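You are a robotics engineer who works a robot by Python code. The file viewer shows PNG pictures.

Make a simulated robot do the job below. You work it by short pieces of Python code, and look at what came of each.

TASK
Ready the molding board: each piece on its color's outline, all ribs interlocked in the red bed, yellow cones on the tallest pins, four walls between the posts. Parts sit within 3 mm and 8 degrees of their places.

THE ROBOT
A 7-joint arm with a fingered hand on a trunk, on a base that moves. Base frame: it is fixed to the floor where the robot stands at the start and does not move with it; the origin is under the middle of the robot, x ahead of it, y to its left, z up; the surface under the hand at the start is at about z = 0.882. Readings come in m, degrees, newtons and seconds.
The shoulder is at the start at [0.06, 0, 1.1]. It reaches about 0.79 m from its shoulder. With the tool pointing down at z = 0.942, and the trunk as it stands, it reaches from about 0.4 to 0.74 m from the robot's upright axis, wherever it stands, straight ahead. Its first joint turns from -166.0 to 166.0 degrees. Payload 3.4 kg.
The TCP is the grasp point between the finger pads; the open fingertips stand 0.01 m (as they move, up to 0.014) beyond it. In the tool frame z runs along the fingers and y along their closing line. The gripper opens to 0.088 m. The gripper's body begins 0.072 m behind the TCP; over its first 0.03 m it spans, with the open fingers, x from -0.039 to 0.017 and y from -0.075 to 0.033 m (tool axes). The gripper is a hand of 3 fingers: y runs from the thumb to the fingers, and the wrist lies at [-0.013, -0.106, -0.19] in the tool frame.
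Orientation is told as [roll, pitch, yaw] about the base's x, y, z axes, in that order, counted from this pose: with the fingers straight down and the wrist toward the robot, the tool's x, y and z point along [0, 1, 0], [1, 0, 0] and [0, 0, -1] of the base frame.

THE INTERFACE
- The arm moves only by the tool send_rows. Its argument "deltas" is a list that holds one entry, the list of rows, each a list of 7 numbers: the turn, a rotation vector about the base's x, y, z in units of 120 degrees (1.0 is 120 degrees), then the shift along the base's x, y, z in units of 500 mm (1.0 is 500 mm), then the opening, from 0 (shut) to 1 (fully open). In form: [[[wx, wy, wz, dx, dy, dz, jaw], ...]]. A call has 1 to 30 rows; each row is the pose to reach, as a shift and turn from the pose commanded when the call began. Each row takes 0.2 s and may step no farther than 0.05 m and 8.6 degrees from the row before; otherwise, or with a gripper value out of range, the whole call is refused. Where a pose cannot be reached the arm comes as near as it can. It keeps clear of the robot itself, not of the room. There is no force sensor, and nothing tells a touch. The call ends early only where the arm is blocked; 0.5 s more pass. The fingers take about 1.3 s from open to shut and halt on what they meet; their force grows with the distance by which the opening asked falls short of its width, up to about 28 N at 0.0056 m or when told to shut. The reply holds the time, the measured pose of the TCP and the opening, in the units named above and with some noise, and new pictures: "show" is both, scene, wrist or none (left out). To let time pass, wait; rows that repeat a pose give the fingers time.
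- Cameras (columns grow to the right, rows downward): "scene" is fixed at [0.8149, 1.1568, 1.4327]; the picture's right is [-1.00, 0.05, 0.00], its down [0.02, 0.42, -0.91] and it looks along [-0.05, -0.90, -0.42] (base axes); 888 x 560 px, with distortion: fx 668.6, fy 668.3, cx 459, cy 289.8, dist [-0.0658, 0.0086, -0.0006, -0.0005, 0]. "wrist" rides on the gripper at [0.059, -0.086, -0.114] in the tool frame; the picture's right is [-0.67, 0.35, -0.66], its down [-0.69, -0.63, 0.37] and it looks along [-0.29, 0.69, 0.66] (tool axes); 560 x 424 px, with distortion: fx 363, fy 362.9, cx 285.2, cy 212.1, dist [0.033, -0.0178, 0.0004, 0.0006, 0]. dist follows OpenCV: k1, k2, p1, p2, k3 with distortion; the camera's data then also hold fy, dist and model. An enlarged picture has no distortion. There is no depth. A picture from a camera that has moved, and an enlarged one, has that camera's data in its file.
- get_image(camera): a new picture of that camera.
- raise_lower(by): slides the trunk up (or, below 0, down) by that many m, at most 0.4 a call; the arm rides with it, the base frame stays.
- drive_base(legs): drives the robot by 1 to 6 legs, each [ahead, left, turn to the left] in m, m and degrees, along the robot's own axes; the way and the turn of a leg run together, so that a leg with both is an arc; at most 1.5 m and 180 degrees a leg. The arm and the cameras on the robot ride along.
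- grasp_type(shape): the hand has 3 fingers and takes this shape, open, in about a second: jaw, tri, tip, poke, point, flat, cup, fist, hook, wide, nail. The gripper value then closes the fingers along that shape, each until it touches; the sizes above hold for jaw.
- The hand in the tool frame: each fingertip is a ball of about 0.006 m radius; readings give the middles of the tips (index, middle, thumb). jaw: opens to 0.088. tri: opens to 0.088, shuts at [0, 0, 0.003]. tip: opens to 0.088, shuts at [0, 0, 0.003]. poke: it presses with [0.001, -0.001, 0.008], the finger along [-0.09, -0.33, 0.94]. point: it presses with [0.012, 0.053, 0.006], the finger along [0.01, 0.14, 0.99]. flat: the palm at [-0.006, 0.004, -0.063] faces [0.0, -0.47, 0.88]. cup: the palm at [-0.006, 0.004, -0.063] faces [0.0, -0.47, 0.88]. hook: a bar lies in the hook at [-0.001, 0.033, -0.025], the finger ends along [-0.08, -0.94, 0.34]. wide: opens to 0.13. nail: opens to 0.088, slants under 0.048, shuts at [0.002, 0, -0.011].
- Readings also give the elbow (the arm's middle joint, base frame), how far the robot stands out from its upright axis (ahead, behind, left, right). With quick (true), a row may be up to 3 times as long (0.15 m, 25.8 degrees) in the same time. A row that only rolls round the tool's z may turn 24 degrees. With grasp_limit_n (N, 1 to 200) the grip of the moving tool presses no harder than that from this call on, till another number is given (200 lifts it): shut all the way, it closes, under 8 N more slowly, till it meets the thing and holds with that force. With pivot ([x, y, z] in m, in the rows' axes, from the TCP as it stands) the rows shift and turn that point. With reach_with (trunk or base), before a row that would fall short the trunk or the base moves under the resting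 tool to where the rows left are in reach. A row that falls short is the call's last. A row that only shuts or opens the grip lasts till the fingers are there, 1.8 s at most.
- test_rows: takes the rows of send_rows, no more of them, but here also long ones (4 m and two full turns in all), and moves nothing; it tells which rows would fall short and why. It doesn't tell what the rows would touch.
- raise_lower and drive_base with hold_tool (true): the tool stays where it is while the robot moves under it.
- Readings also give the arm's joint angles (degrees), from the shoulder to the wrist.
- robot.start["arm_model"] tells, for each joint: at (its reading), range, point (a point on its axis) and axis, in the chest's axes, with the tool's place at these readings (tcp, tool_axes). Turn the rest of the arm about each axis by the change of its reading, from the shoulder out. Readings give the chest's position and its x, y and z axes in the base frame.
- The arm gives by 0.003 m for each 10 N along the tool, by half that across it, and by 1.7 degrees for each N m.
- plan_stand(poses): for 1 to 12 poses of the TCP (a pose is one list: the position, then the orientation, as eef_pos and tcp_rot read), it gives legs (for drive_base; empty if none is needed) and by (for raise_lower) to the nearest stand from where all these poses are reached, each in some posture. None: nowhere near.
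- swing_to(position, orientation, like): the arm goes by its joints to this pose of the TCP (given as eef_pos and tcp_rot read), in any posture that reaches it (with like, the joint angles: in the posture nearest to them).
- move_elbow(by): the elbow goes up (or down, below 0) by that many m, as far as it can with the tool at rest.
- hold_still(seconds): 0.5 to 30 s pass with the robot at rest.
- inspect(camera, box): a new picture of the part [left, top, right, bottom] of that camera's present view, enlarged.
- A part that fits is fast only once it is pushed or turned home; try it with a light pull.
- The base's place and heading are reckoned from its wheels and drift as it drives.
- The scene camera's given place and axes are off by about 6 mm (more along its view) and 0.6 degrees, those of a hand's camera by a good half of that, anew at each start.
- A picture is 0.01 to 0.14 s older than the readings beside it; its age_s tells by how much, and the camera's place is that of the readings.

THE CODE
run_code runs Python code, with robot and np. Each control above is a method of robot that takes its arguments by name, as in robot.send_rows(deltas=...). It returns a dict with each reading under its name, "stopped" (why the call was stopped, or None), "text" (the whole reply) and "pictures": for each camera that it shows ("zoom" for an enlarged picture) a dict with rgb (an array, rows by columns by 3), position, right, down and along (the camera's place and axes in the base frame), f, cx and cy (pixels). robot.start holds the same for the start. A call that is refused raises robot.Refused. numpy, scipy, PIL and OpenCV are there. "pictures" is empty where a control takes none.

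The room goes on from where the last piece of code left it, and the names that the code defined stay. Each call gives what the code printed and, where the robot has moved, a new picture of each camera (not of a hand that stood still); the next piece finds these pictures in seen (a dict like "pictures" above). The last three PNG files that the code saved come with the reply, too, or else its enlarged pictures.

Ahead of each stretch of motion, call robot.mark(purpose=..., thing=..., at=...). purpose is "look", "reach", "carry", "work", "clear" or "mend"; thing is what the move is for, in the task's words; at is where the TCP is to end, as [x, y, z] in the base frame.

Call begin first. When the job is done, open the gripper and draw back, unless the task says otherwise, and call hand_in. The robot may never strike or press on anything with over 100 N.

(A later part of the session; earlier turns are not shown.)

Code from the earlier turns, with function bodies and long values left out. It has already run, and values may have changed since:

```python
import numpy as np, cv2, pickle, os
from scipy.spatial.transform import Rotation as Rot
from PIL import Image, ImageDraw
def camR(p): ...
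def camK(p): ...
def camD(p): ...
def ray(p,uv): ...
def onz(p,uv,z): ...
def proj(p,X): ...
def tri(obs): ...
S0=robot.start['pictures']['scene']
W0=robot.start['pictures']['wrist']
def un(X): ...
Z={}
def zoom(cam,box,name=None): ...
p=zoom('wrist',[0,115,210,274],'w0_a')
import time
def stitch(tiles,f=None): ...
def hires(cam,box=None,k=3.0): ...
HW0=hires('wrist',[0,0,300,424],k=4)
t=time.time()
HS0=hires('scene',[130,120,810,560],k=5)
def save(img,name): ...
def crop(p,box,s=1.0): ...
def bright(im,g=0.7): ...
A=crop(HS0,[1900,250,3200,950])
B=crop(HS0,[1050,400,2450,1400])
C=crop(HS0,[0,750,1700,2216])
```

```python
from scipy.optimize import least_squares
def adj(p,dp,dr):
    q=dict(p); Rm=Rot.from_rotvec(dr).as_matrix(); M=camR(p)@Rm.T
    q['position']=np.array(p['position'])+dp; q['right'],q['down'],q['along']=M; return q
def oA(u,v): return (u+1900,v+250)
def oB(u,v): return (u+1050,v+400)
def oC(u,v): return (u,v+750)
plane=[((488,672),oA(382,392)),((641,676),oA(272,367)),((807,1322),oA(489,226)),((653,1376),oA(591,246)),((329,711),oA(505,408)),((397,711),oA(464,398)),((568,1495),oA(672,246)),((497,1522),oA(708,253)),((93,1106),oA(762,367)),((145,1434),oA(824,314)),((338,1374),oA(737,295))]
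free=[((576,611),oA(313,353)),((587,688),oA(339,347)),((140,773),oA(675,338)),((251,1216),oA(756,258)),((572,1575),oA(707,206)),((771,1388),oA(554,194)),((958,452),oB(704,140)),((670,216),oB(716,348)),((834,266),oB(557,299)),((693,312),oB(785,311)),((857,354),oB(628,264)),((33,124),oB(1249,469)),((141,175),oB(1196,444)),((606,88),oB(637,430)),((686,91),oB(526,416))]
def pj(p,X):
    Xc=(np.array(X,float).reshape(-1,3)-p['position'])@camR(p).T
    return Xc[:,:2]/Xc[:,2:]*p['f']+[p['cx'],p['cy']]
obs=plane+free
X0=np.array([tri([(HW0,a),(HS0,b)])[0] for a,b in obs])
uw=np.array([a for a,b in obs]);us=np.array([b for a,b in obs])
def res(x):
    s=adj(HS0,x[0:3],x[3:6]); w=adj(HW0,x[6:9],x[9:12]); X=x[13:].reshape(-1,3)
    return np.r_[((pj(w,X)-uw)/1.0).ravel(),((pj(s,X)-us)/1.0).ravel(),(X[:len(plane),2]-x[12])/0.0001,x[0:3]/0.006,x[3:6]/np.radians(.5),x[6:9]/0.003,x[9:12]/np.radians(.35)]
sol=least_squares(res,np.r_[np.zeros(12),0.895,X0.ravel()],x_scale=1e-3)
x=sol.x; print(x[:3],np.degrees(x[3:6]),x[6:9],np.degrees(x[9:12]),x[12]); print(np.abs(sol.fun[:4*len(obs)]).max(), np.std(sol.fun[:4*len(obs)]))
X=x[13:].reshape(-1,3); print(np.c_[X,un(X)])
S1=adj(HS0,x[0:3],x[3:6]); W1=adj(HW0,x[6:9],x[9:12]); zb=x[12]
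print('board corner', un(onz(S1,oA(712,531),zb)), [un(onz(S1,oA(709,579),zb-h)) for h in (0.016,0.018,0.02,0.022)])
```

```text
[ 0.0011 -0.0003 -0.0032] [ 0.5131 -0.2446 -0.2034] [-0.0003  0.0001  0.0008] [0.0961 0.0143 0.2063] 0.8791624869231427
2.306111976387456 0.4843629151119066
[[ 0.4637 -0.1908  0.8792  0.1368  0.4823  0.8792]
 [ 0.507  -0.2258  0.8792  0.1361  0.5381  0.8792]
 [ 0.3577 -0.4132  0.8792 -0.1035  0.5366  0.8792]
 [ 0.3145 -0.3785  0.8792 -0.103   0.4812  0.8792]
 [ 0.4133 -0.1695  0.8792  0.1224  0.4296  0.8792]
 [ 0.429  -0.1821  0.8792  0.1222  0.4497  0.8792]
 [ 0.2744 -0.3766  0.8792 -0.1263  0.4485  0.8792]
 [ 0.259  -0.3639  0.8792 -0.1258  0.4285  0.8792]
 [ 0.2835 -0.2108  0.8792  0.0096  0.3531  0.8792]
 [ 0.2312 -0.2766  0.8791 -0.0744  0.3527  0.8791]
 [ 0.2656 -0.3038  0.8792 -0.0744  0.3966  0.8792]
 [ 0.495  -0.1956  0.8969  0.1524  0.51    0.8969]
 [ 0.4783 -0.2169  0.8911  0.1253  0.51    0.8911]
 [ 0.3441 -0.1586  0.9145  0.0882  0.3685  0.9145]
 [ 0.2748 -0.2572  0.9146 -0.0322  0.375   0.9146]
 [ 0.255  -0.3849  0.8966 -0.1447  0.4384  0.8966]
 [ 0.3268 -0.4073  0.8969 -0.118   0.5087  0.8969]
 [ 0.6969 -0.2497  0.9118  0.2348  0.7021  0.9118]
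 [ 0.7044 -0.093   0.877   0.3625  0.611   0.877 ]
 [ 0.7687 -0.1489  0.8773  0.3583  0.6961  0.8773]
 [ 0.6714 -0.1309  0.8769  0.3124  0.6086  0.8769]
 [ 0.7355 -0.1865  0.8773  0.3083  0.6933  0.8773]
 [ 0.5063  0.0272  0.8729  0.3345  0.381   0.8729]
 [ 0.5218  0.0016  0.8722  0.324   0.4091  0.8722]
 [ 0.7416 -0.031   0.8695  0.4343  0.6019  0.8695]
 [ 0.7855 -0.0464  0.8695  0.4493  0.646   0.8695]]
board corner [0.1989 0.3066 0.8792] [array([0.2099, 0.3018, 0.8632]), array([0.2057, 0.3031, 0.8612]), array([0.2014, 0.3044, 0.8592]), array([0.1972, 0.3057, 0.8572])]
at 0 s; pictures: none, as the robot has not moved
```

```python
def res(x):
    s=adj(HS0,x[0:3],x[3:6]); w=adj(HW0,x[6:9],x[9:12]); X=x[13:].reshape(-1,3)
    return np.r_[((pj(w,X)-uw)/1.0).ravel(),((pj(s,X)-us)/1.0).ravel(),(X[:len(plane),2]-x[12])/0.0001,x[0:3]/0.006,x[3:6]/np.radians(.5),x[6:9]/0.003,x[9:12]/np.radians(.35),(x[12]-0.882)/0.001]
sol=least_squares(res,x,x_scale=1e-3); x=sol.x
print(x[:3],np.degrees(x[3:6]),x[6:9],np.degrees(x[9:12]),x[12])
S1=adj(HS0,x[0:3],x[3:6]); W1=adj(HW0,x[6:9],x[9:12]); zb=x[12]; X=x[13:].reshape(-1,3)
d=(X[0]-X[3])+(X[1]-X[2])+(X[4]-X[7])+(X[5]-X[6]); th=np.arctan2(d[1],d[0]); print(np.degrees(th))
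U=np.array([np.cos(th),np.sin(th),0]); N=np.array([np.sin(th),-np.cos(th),0]); EZ=np.array([0,0,1.])
print(un(X))
def xyz(u,n,z): return np.multiply.outer(u,U)+np.multiply.outer(n,N)+np.multiply.outer(z,EZ)
def ortho(p,ur,nr,z,res_=0.0003,grid=0.02,g=0.75):
    # picture: left = +u, up = +n (as the robot facing the bench sees it)
    uu=np.arange(ur[1],ur[0],-res_); nn=np.arange(nr[1],nr[0],-res_)
    UU,NN=np.meshgrid(uu,nn); P=xyz(UU,NN,np.full_like(UU,z)).reshape(-1,3)
    q=pj(p,P).reshape(len(nn),len(uu),2).astype(np.float32)
    im=bright(cv2.remap(p['rgb'],q[...,0],q[...,1],cv2.INTER_LINEAR),g)
    if grid:
        for v in np.arange(np.ceil(ur[0]/grid)*grid,ur[1],grid):
            c=int(round((ur[1]-v)/res_)); cv2.line(im,(c,0),(c,12),(255,255,0),1); cv2.putText(im,'%d'%round(v*1000),(c-14,24),0,0.4,(255,255,0),1)
        for v in np.arange(np.ceil(nr[0]/grid)*grid,nr[1],grid):
            c=int(round((nr[1]-v)/res_)); cv2.line(im,(0,c),(12,c),(255,255,0),1); cv2.putText(im,'%d'%round(v*1000),(14,c+4),0,0.4,(255,255,0),1)
    return im
save(ortho(W1,(-0.2,0.22),(0.29,0.61),zb,0.00025),'a.png')
save(ortho(S1,(-0.2,0.22),(0.29,0.61),zb,0.00025),'b.png')
save(ortho(S1,(-0.85,1.25),(0.2,0.95),zb-0.02,0.001,0.05),'c.png')
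```

```text
[ 0.0003 -0.0023 -0.0017] [ 0.5055 -0.2559 -0.2054] [-0.0001  0.0006  0.0022] [ 0.101  -0.0259  0.2136] 0.8818029285299025
51.50607159966204
[[ 0.1396  0.4812  0.8818]
 [ 0.1391  0.5368  0.8818]
 [-0.0999  0.5366  0.8818]
 [-0.0997  0.4813  0.8818]
 [ 0.1249  0.4287  0.8818]
 [ 0.1247  0.4487  0.8818]
 [-0.1231  0.4488  0.8818]
 [-0.1227  0.4289  0.8818]
 [ 0.0119  0.3529  0.8818]
 [-0.0719  0.353   0.8818]
 [-0.0717  0.3967  0.8818]
 [ 0.1553  0.5087  0.8995]
 [ 0.1283  0.5088  0.8937]
 [ 0.0904  0.3679  0.917 ]
 [-0.0297  0.3749  0.9172]
 [-0.1416  0.4388  0.8992]
 [-0.1145  0.5088  0.8995]
 [ 0.2385  0.7001  0.9144]
 [ 0.3655  0.6085  0.8797]
 [ 0.3618  0.6935  0.88  ]
 [ 0.3155  0.6063  0.8796]
 [ 0.3119  0.6909  0.88  ]
 [ 0.3363  0.3791  0.8755]
 [ 0.326   0.4071  0.8748]
 [ 0.4371  0.5991  0.8722]
 [ 0.4523  0.643   0.8722]]
at 0 s; pictures: a.png, b.png
```

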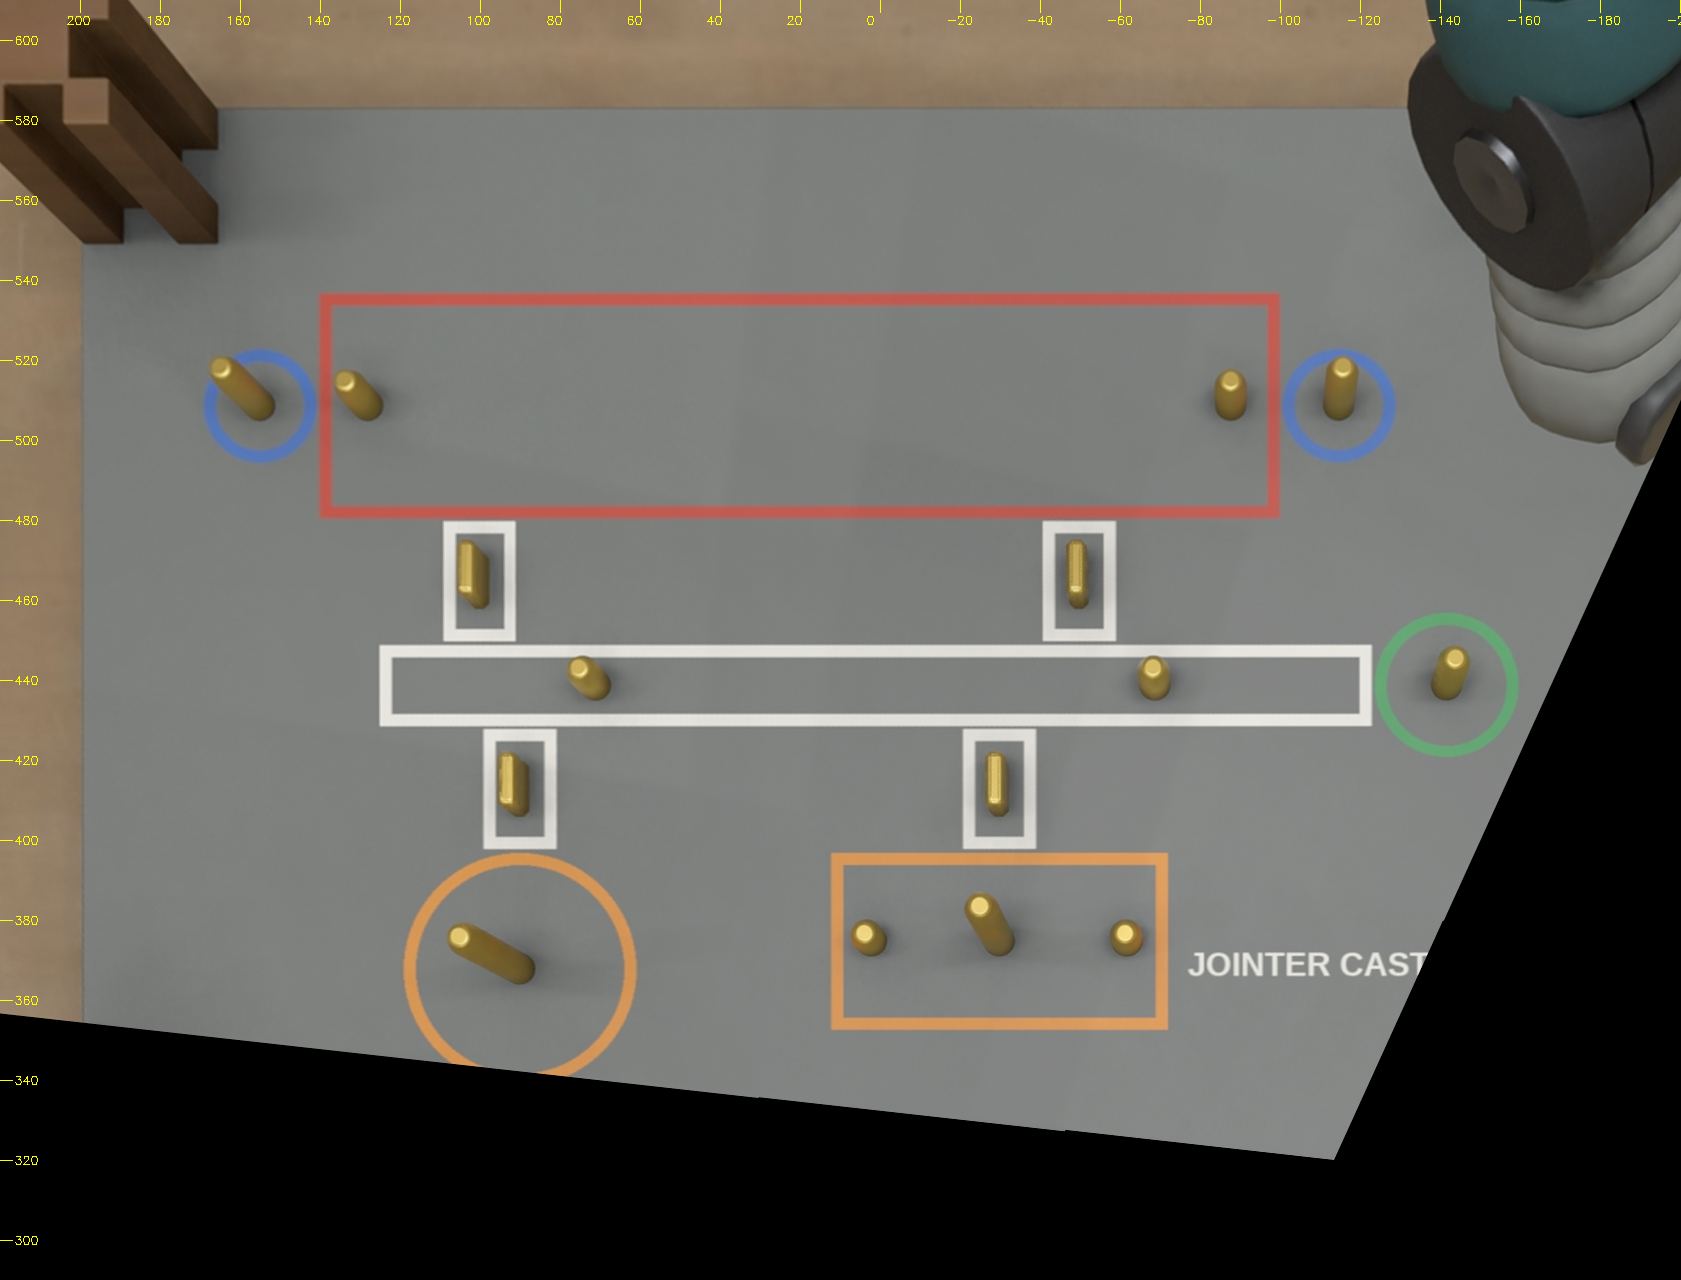

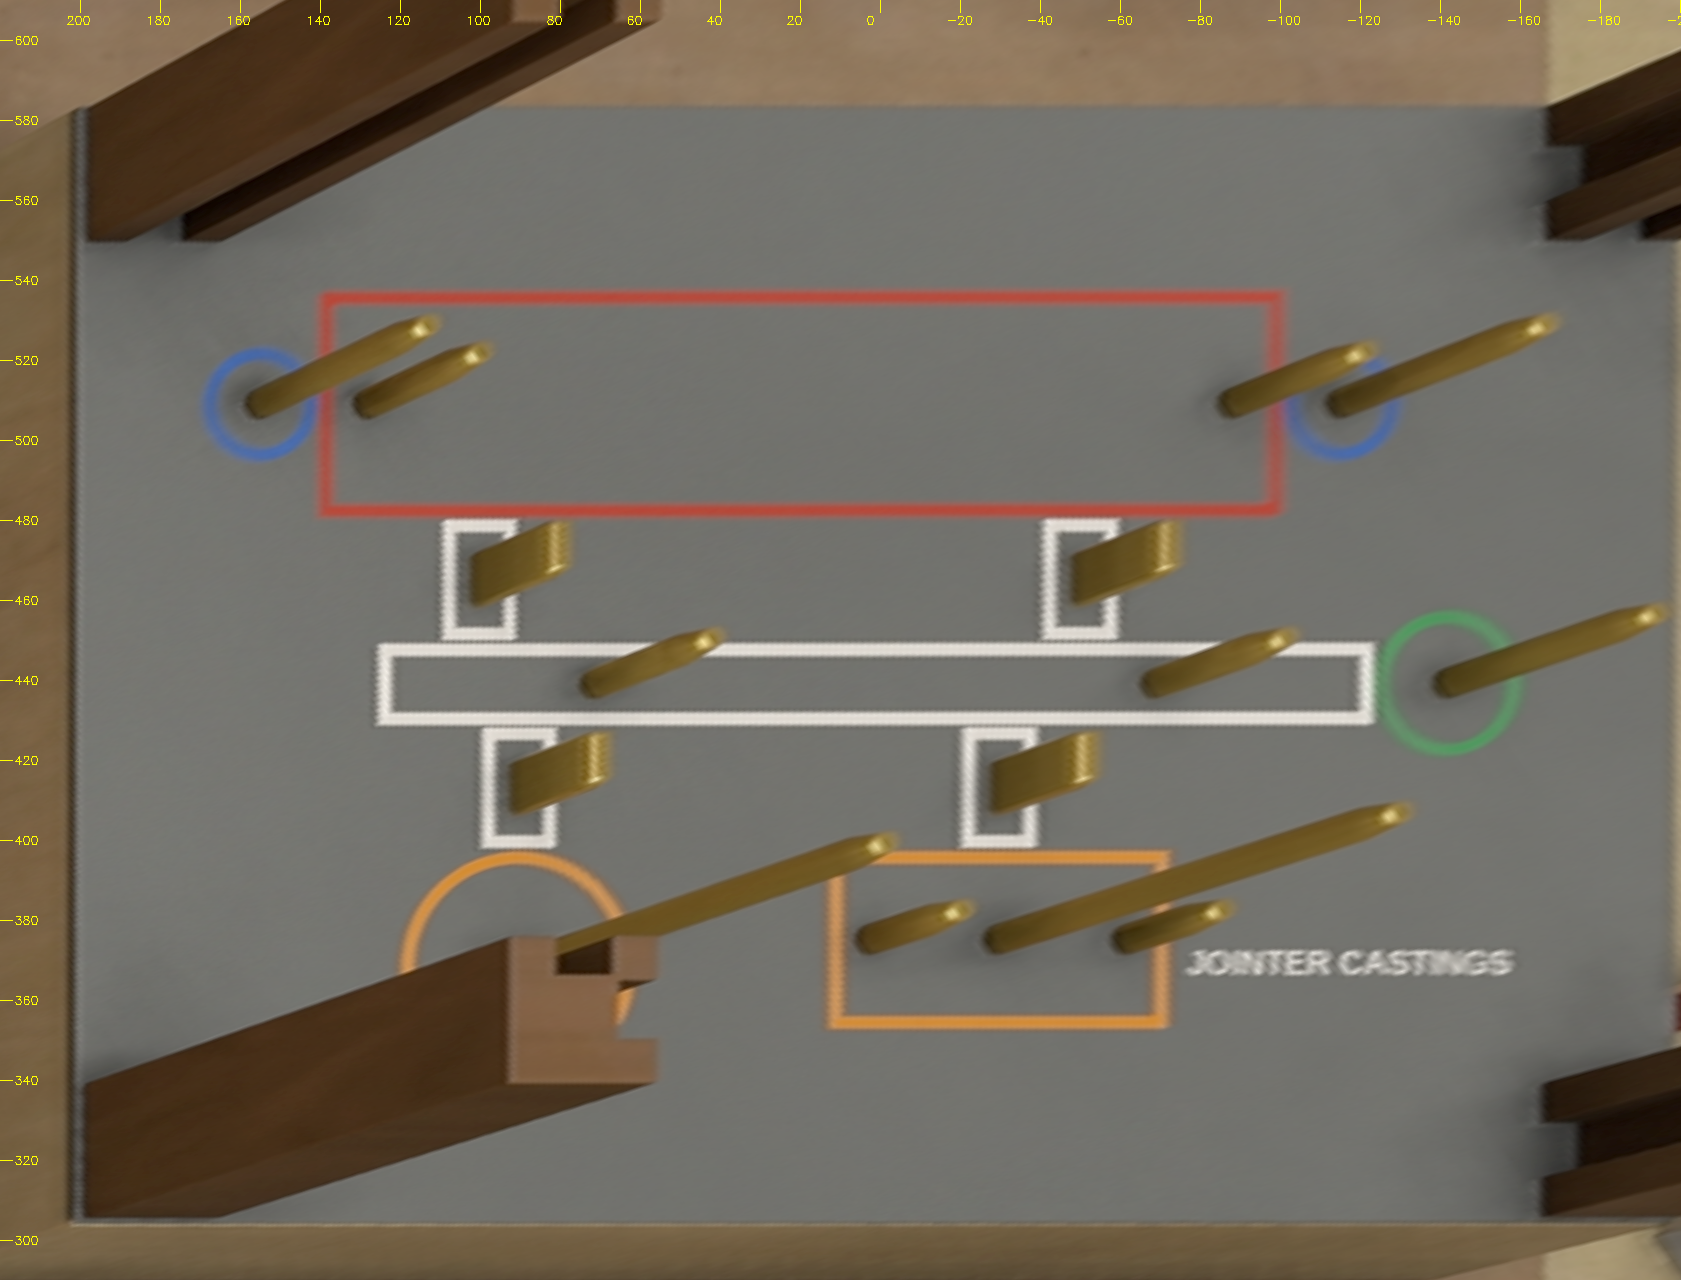

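```python
ZB=0.882; ZT=0.862
save(ortho(S1,(0.15,1.25),(0.22,0.92),ZT,0.0007,0.05),'a.png')
save(ortho(S1,(-0.9,0.0),(0.22,0.92),ZT,0.0007,0.05),'b.png')
```

```text
at 0 s; pictures: a.png, b.png
```

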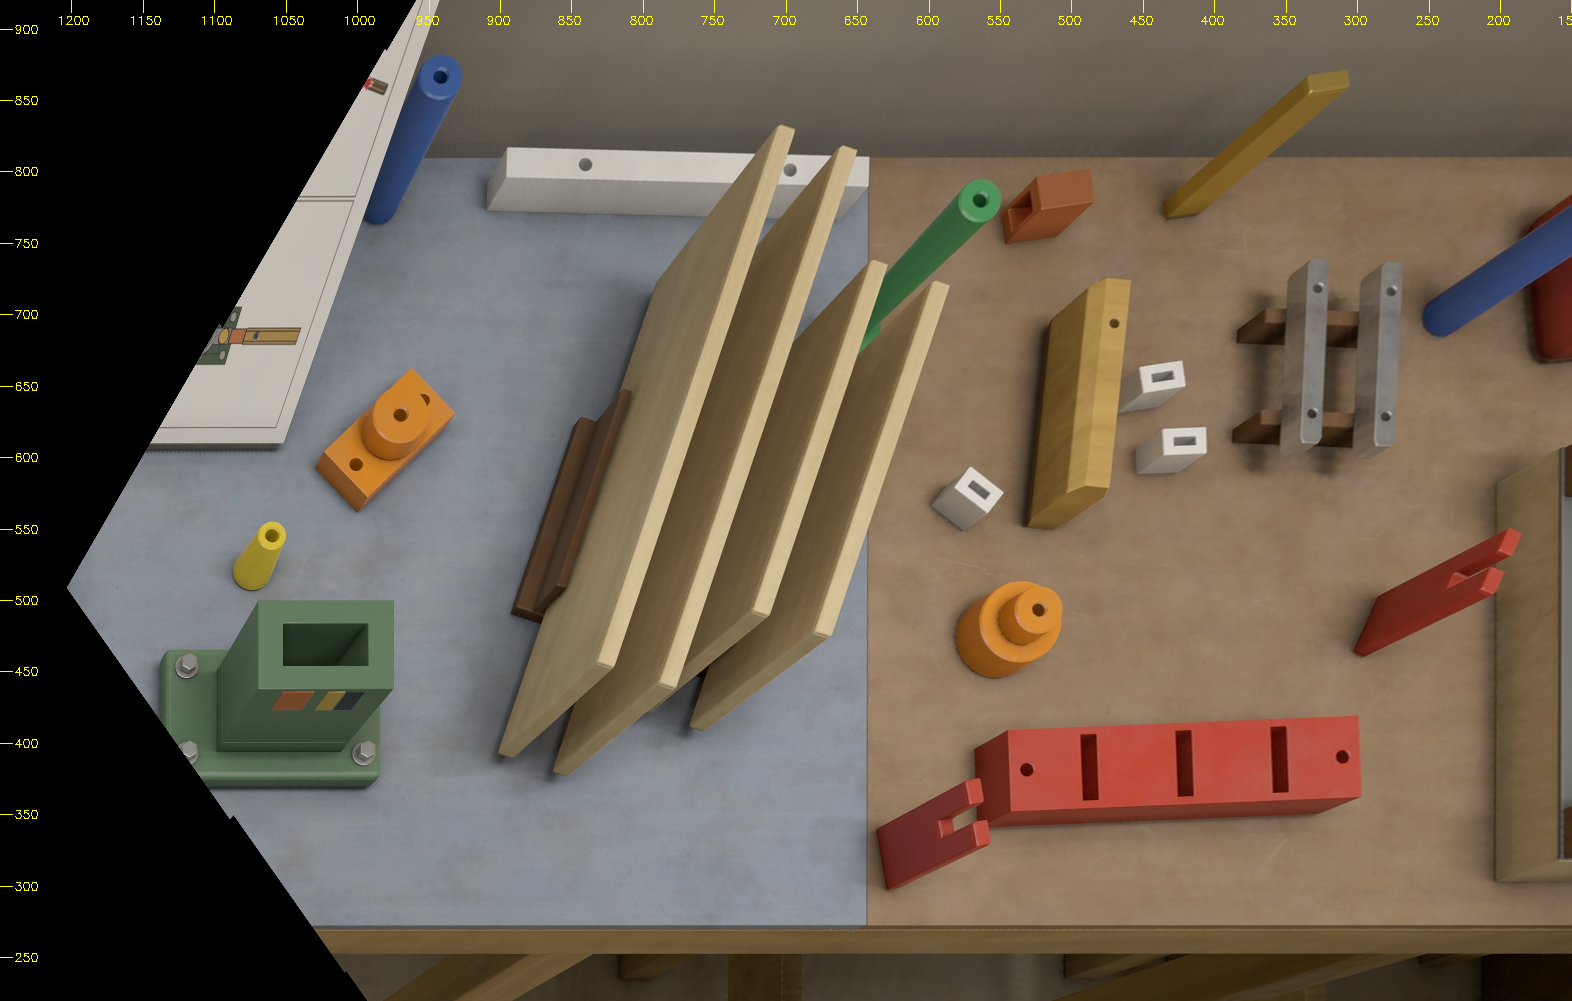

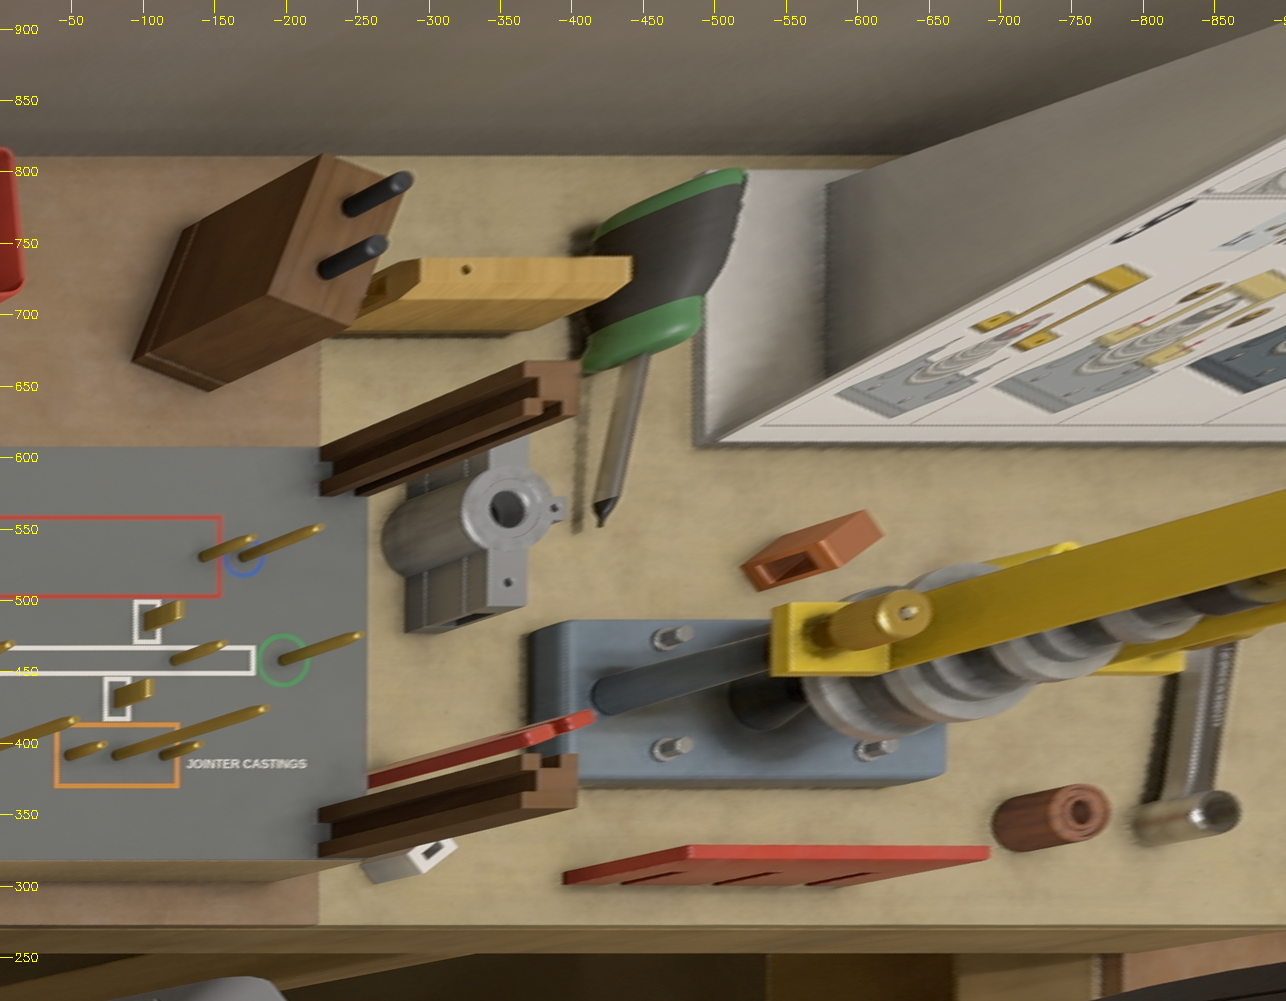

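```python
dS=(x[0:3].copy(),x[3:6].copy())
S0c=adj(S0,*dS)
R1=adj(zoom('scene',[720,190,888,350]),*dS); save(bright(R1['rgb']),'a.png')
R2=adj(zoom('scene',[620,400,888,560]),*dS); save(bright(R2['rgb']),'b.png')
R3=adj(zoom('scene',[640,0,788,93]),*dS); save(bright(R3['rgb']),'c.png')
```

```text
at 0 s; pictures: a.png, b.png, c.png
```

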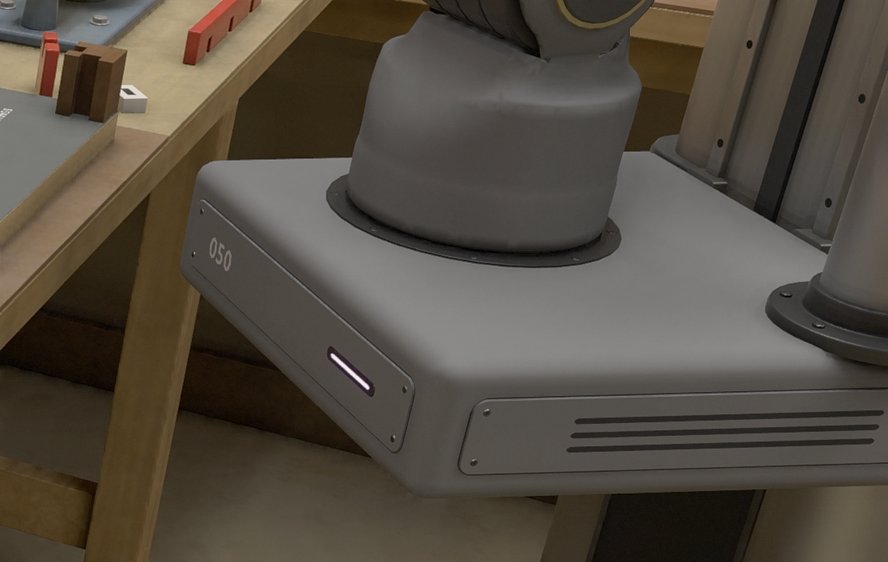

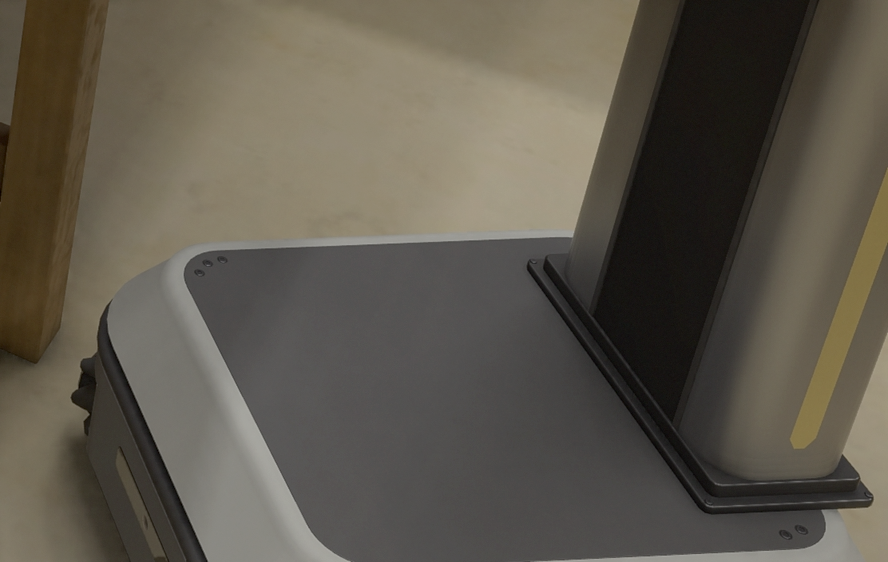

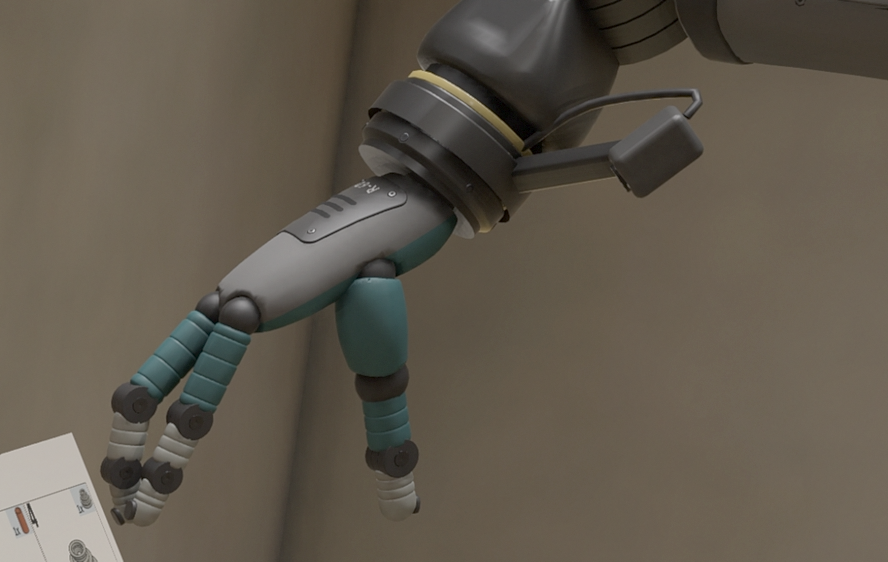

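```python
R0=np.array([[0,1,0],[1,0,0],[0,0,-1.]]).T  # columns: tool axes in base
def toolR(rpy): return Rot.from_euler('xyz',rpy,degrees=True).as_matrix()@R0
tcp=np.array(robot.start['eef_pos'])
for t in robot.start['fingertips']: print('tip',pj(R3,tcp+R0@np.array(t)))
print('cam',pj(R3,W0['position']))
print('ring',onz(R1,[(326,195),(621,237),(500,267)],0.945))
for z in (0.93,0.945): print(z,onz(R1,[(200,168),(440,380),(650,155)],z))
for z in (0.85,0.86,0.87): print(z,onz(R1,[(182,275),(412,495)],z))
# arm model
AM=robot.start['arm_model']; q0=np.radians(AM['at']); JP=np.array(AM['point']); JA=np.array(AM['axis']); JA/=np.linalg.norm(JA,axis=1,keepdims=True)
QL=np.radians(AM['range']); T0=np.array(AM['tcp']); TR0=np.array(AM['tool_axes']).T
def fk(q,all=False):
    Rm=np.eye(3); t=np.zeros(3); pts=[]
    for i in range(7):
        pts.append(Rm@JP[i]+t)
        Ri=Rot.from_rotvec(JA[i]*(q[i]-q0[i])).as_matrix()
        t=t+Rm@(JP[i]-Ri@JP[i]); Rm=Rm@Ri
    return (Rm@T0+t,Rm@TR0,np.array(pts)) if all else (Rm@T0+t,Rm@TR0)
print(fk(q0,True))
# part sizes from the scene picture
def hgt(p,top,bot,z0):
    Bt=onz(p,bot,z0); d=ray(p,top)[0]; o=p['position']
    t=((Bt-o)[:2]@d[:2])/(d[:2]@d[:2]); return un(Bt), (o+t*d)[2]-z0
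print('post',hgt(S1,oA(722,415),oA(712,527),ZB))
print('bed',hgt(S1,oB(906,700),oB(907,736),ZT))
print('runner',hgt(S1,oC(408,446),oC(414,485),ZT))
print('plate',hgt(S1,oC(439,862),oC(444,889),ZT))
print('gate',hgt(S1,oB(453,605),oB(455,633),ZT))
print('rib2',hgt(S1,oB(1087,785),oB(1079,910),ZT))
print('rib1',hgt(S1,oB(1098,325),oB(1093,417),ZT))
print('lrib',hgt(S1,oA(1122,149),oA(1117,194),ZT))
print('wall',hgt(S1,oC(1312,704),oC(1322,914),ZT+0.004))
```

```text
tip [[151.5584 508.3846]]
tip [[135.4559 502.3612]]
tip [[406.4509 498.8577]]
cam [[619.5537 187.5294]]
ring [[ 0.1347 -0.0242  0.945 ]
 [ 0.0043  0.0462  0.945 ]
 [ 0.0923  0.0817  0.945 ]]
0.93 [[ 0.1685 -0.1083  0.93  ]
 [ 0.1755  0.1815  0.93  ]
 [-0.1156 -0.1122  0.93  ]]
0.945 [[ 0.1879 -0.0705  0.945 ]
 [ 0.1946  0.2107  0.945 ]
 [-0.0877 -0.0743  0.945 ]]
0.85 [[ 0.1568 -0.1284  0.85  ]
 [ 0.1579  0.1553  0.85  ]]
0.86 [[ 0.1682 -0.1063  0.86  ]
 [ 0.1693  0.1725  0.86  ]]
0.87 [[ 0.1795 -0.0842  0.87  ]
 [ 0.1806  0.1897  0.87  ]]
(array([ 0.2467, -0.2959,  0.1172]), array([[ 0.0004,  1.    , -0.0008],
       [ 1.    , -0.0004,  0.0002],
       [ 0.0002, -0.0008, -1.    ]]), array([[ 0.0609, -0.0001, -0.1532],
       [ 0.061 , -0.0001,  0.0003],
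       [ 0.0324, -0.0051,  0.0728],
       [-0.0165, -0.0454,  0.2471],
       [ 0.0261, -0.1323,  0.2881],
       [ 0.1409, -0.3086,  0.3071],
       [ 0.183 , -0.3086,  0.2512]]))
post (array([0.1973, 0.3068, 0.882 ]), np.float64(0.04899579506677432))
bed (array([0.5678, 0.3954, 0.862 ]), np.float64(0.014074465863983199))
runner (array([0.9094, 0.7733, 0.862 ]), np.float64(0.014659546164196624))
plate (array([1.0296, 0.5929, 0.862 ]), np.float64(0.009010284826396764))
gate (array([0.5985, 0.5664, 0.862 ]), np.float64(0.011492504750303834))
rib2 (array([0.6287, 0.2973, 0.862 ]), np.float64(0.04536669689900463))
rib1 (array([0.3019, 0.4643, 0.862 ]), np.float64(0.04119648972905121))
lrib (array([-0.3962,  0.3009,  0.862 ]), np.float64(0.025171726893366886))
wall (array([0.9051, 0.3896, 0.866 ]), np.float64(0.06727220500719422))
at 0 s; pictures: none, as the robot has not moved
```

```python
for n,uv in dict(leg1a=(617,503),leg1b=(634,509),leg1c=(642,501),leg2=(706,385)).items():
    print(n,un(onz(S0c,uv,0.0)))
R4=adj(zoom('scene',[420,400,672,560]),*dS); save(bright(R4['rgb'],0.5),'a.png')
R5=adj(zoom('scene',[560,170,800,400]),*dS); save(bright(R5['rgb'],0.5),'b.png')
print(un(onz(R2,[(37,363),(62,322)],0.0)))
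```

```text
leg1a [-0.0873  0.4115  0.    ]
leg1b [-0.0924  0.3596  0.    ]
leg1c [-0.1376  0.3527  0.    ]
leg2 [-0.8724  0.3854  0.    ]
[[-0.0854  0.367   0.    ]
 [-0.1502  0.3683  0.    ]]
at 0 s; pictures: a.png, b.png
```

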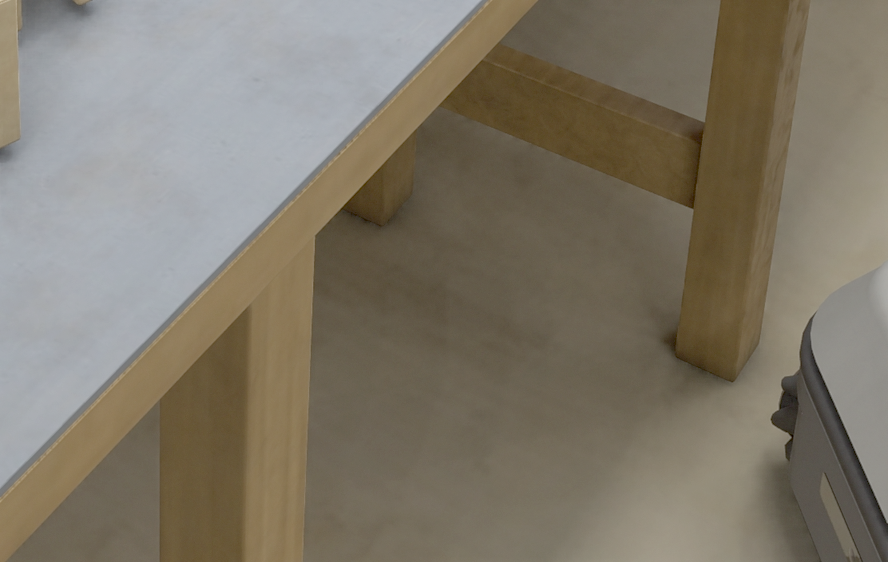

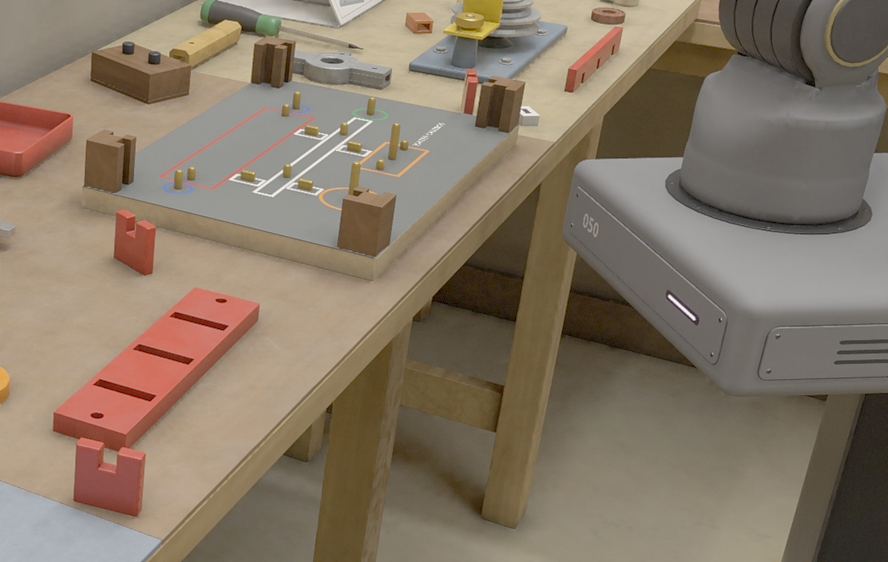

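```python
def onn(p,uv,n):
    d=ray(p,uv); o=p['position']; t=(n-o@N)/(d@N); return un(o+d*t[:,None])
print(onn(R4,[(247,400),(310,400),(245,555)],0.365))
print(un(onz(R4,[(383,225),(735,380),(677,355),(757,345)],0)))
print(un(onz(R5,[(517,527),(484,518),(560,337),(790,412)],0)))
# far bench: its front edge at table height guess
for z in (0.7,0.75,0.8): print(z,un(onz(S0c,[(785,186),(797,188)],z)))
```

```text
[[0.7006 0.365  0.61  ]
 [0.6395 0.365  0.561 ]
 [0.6993 0.365  0.5047]]
[[-0.0865  0.7127 -0.    ]
 [-0.0876  0.3668  0.    ]
 [-0.0868  0.4194 -0.    ]
 [-0.1383  0.3673  0.    ]]
[[-0.873   0.3659  0.    ]
 [-0.8686  0.4164  0.    ]
 [-1.5845  0.4931  0.    ]
 [-1.5188  0.0773  0.    ]]
0.7 [[-1.2887  0.3155  0.7   ]
 [-1.2888  0.272   0.7   ]]
0.75 [[-1.104   0.2884  0.75  ]
 [-1.1041  0.2478  0.75  ]]
0.8 [[-0.9193  0.2613  0.8   ]
 [-0.9194  0.2237  0.8   ]]
at 0 s; pictures: none, as the robot has not moved
```

```python
for i in range(5):
    r=robot.get_image(camera='wrist'); p=r['pictures']['wrist']; print(p['position'],p['along'],p['right'],r.get('eef_pos'),r.get('tcp_rot'),r.get('time_s'))
print(r['text'])
r=robot.test_rows(deltas=[[[0,0,0,0,0,-0.2,1]]]); print(r)
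G=adj(zoom('scene',[660,160,760,240]),*dS); save(bright(G['rgb']),'a.png')
```

```text
[ 0.1596 -0.2373  1.3294] [ 0.6952 -0.286  -0.6594] [ 0.3477 -0.6691  0.6568] None None None
[ 0.1596 -0.2373  1.3294] [ 0.6952 -0.286  -0.6594] [ 0.3477 -0.6691  0.6568] None None None
[ 0.1596 -0.2373  1.3294] [ 0.6952 -0.286  -0.6594] [ 0.3477 -0.6691  0.6568] None None None
[ 0.1596 -0.2373  1.3294] [ 0.6952 -0.286  -0.6594] [ 0.3477 -0.6691  0.6568] None None None
[ 0.1596 -0.2373  1.3294] [ 0.6952 -0.286  -0.6594] [ 0.3477 -0.6691  0.6568] None None None
taken
{'stopped': None, 'text': 'every row is in reach\nfingertips at the last pose, as now bent (base frame): [[0.295, -0.291, 1.115], [0.296, -0.305, 1.114], [0.196, -0.296, 1.116]]', 'every row is in reach': '', 'fingertips at the last pose, as now bent (base frame)': [[0.295, -0.291, 1.115], [0.296, -0.305, 1.114], [0.196, -0.296, 1.116]], 'pictures': {}}
at 0 s; pictures: scene, wrist, a.png
```

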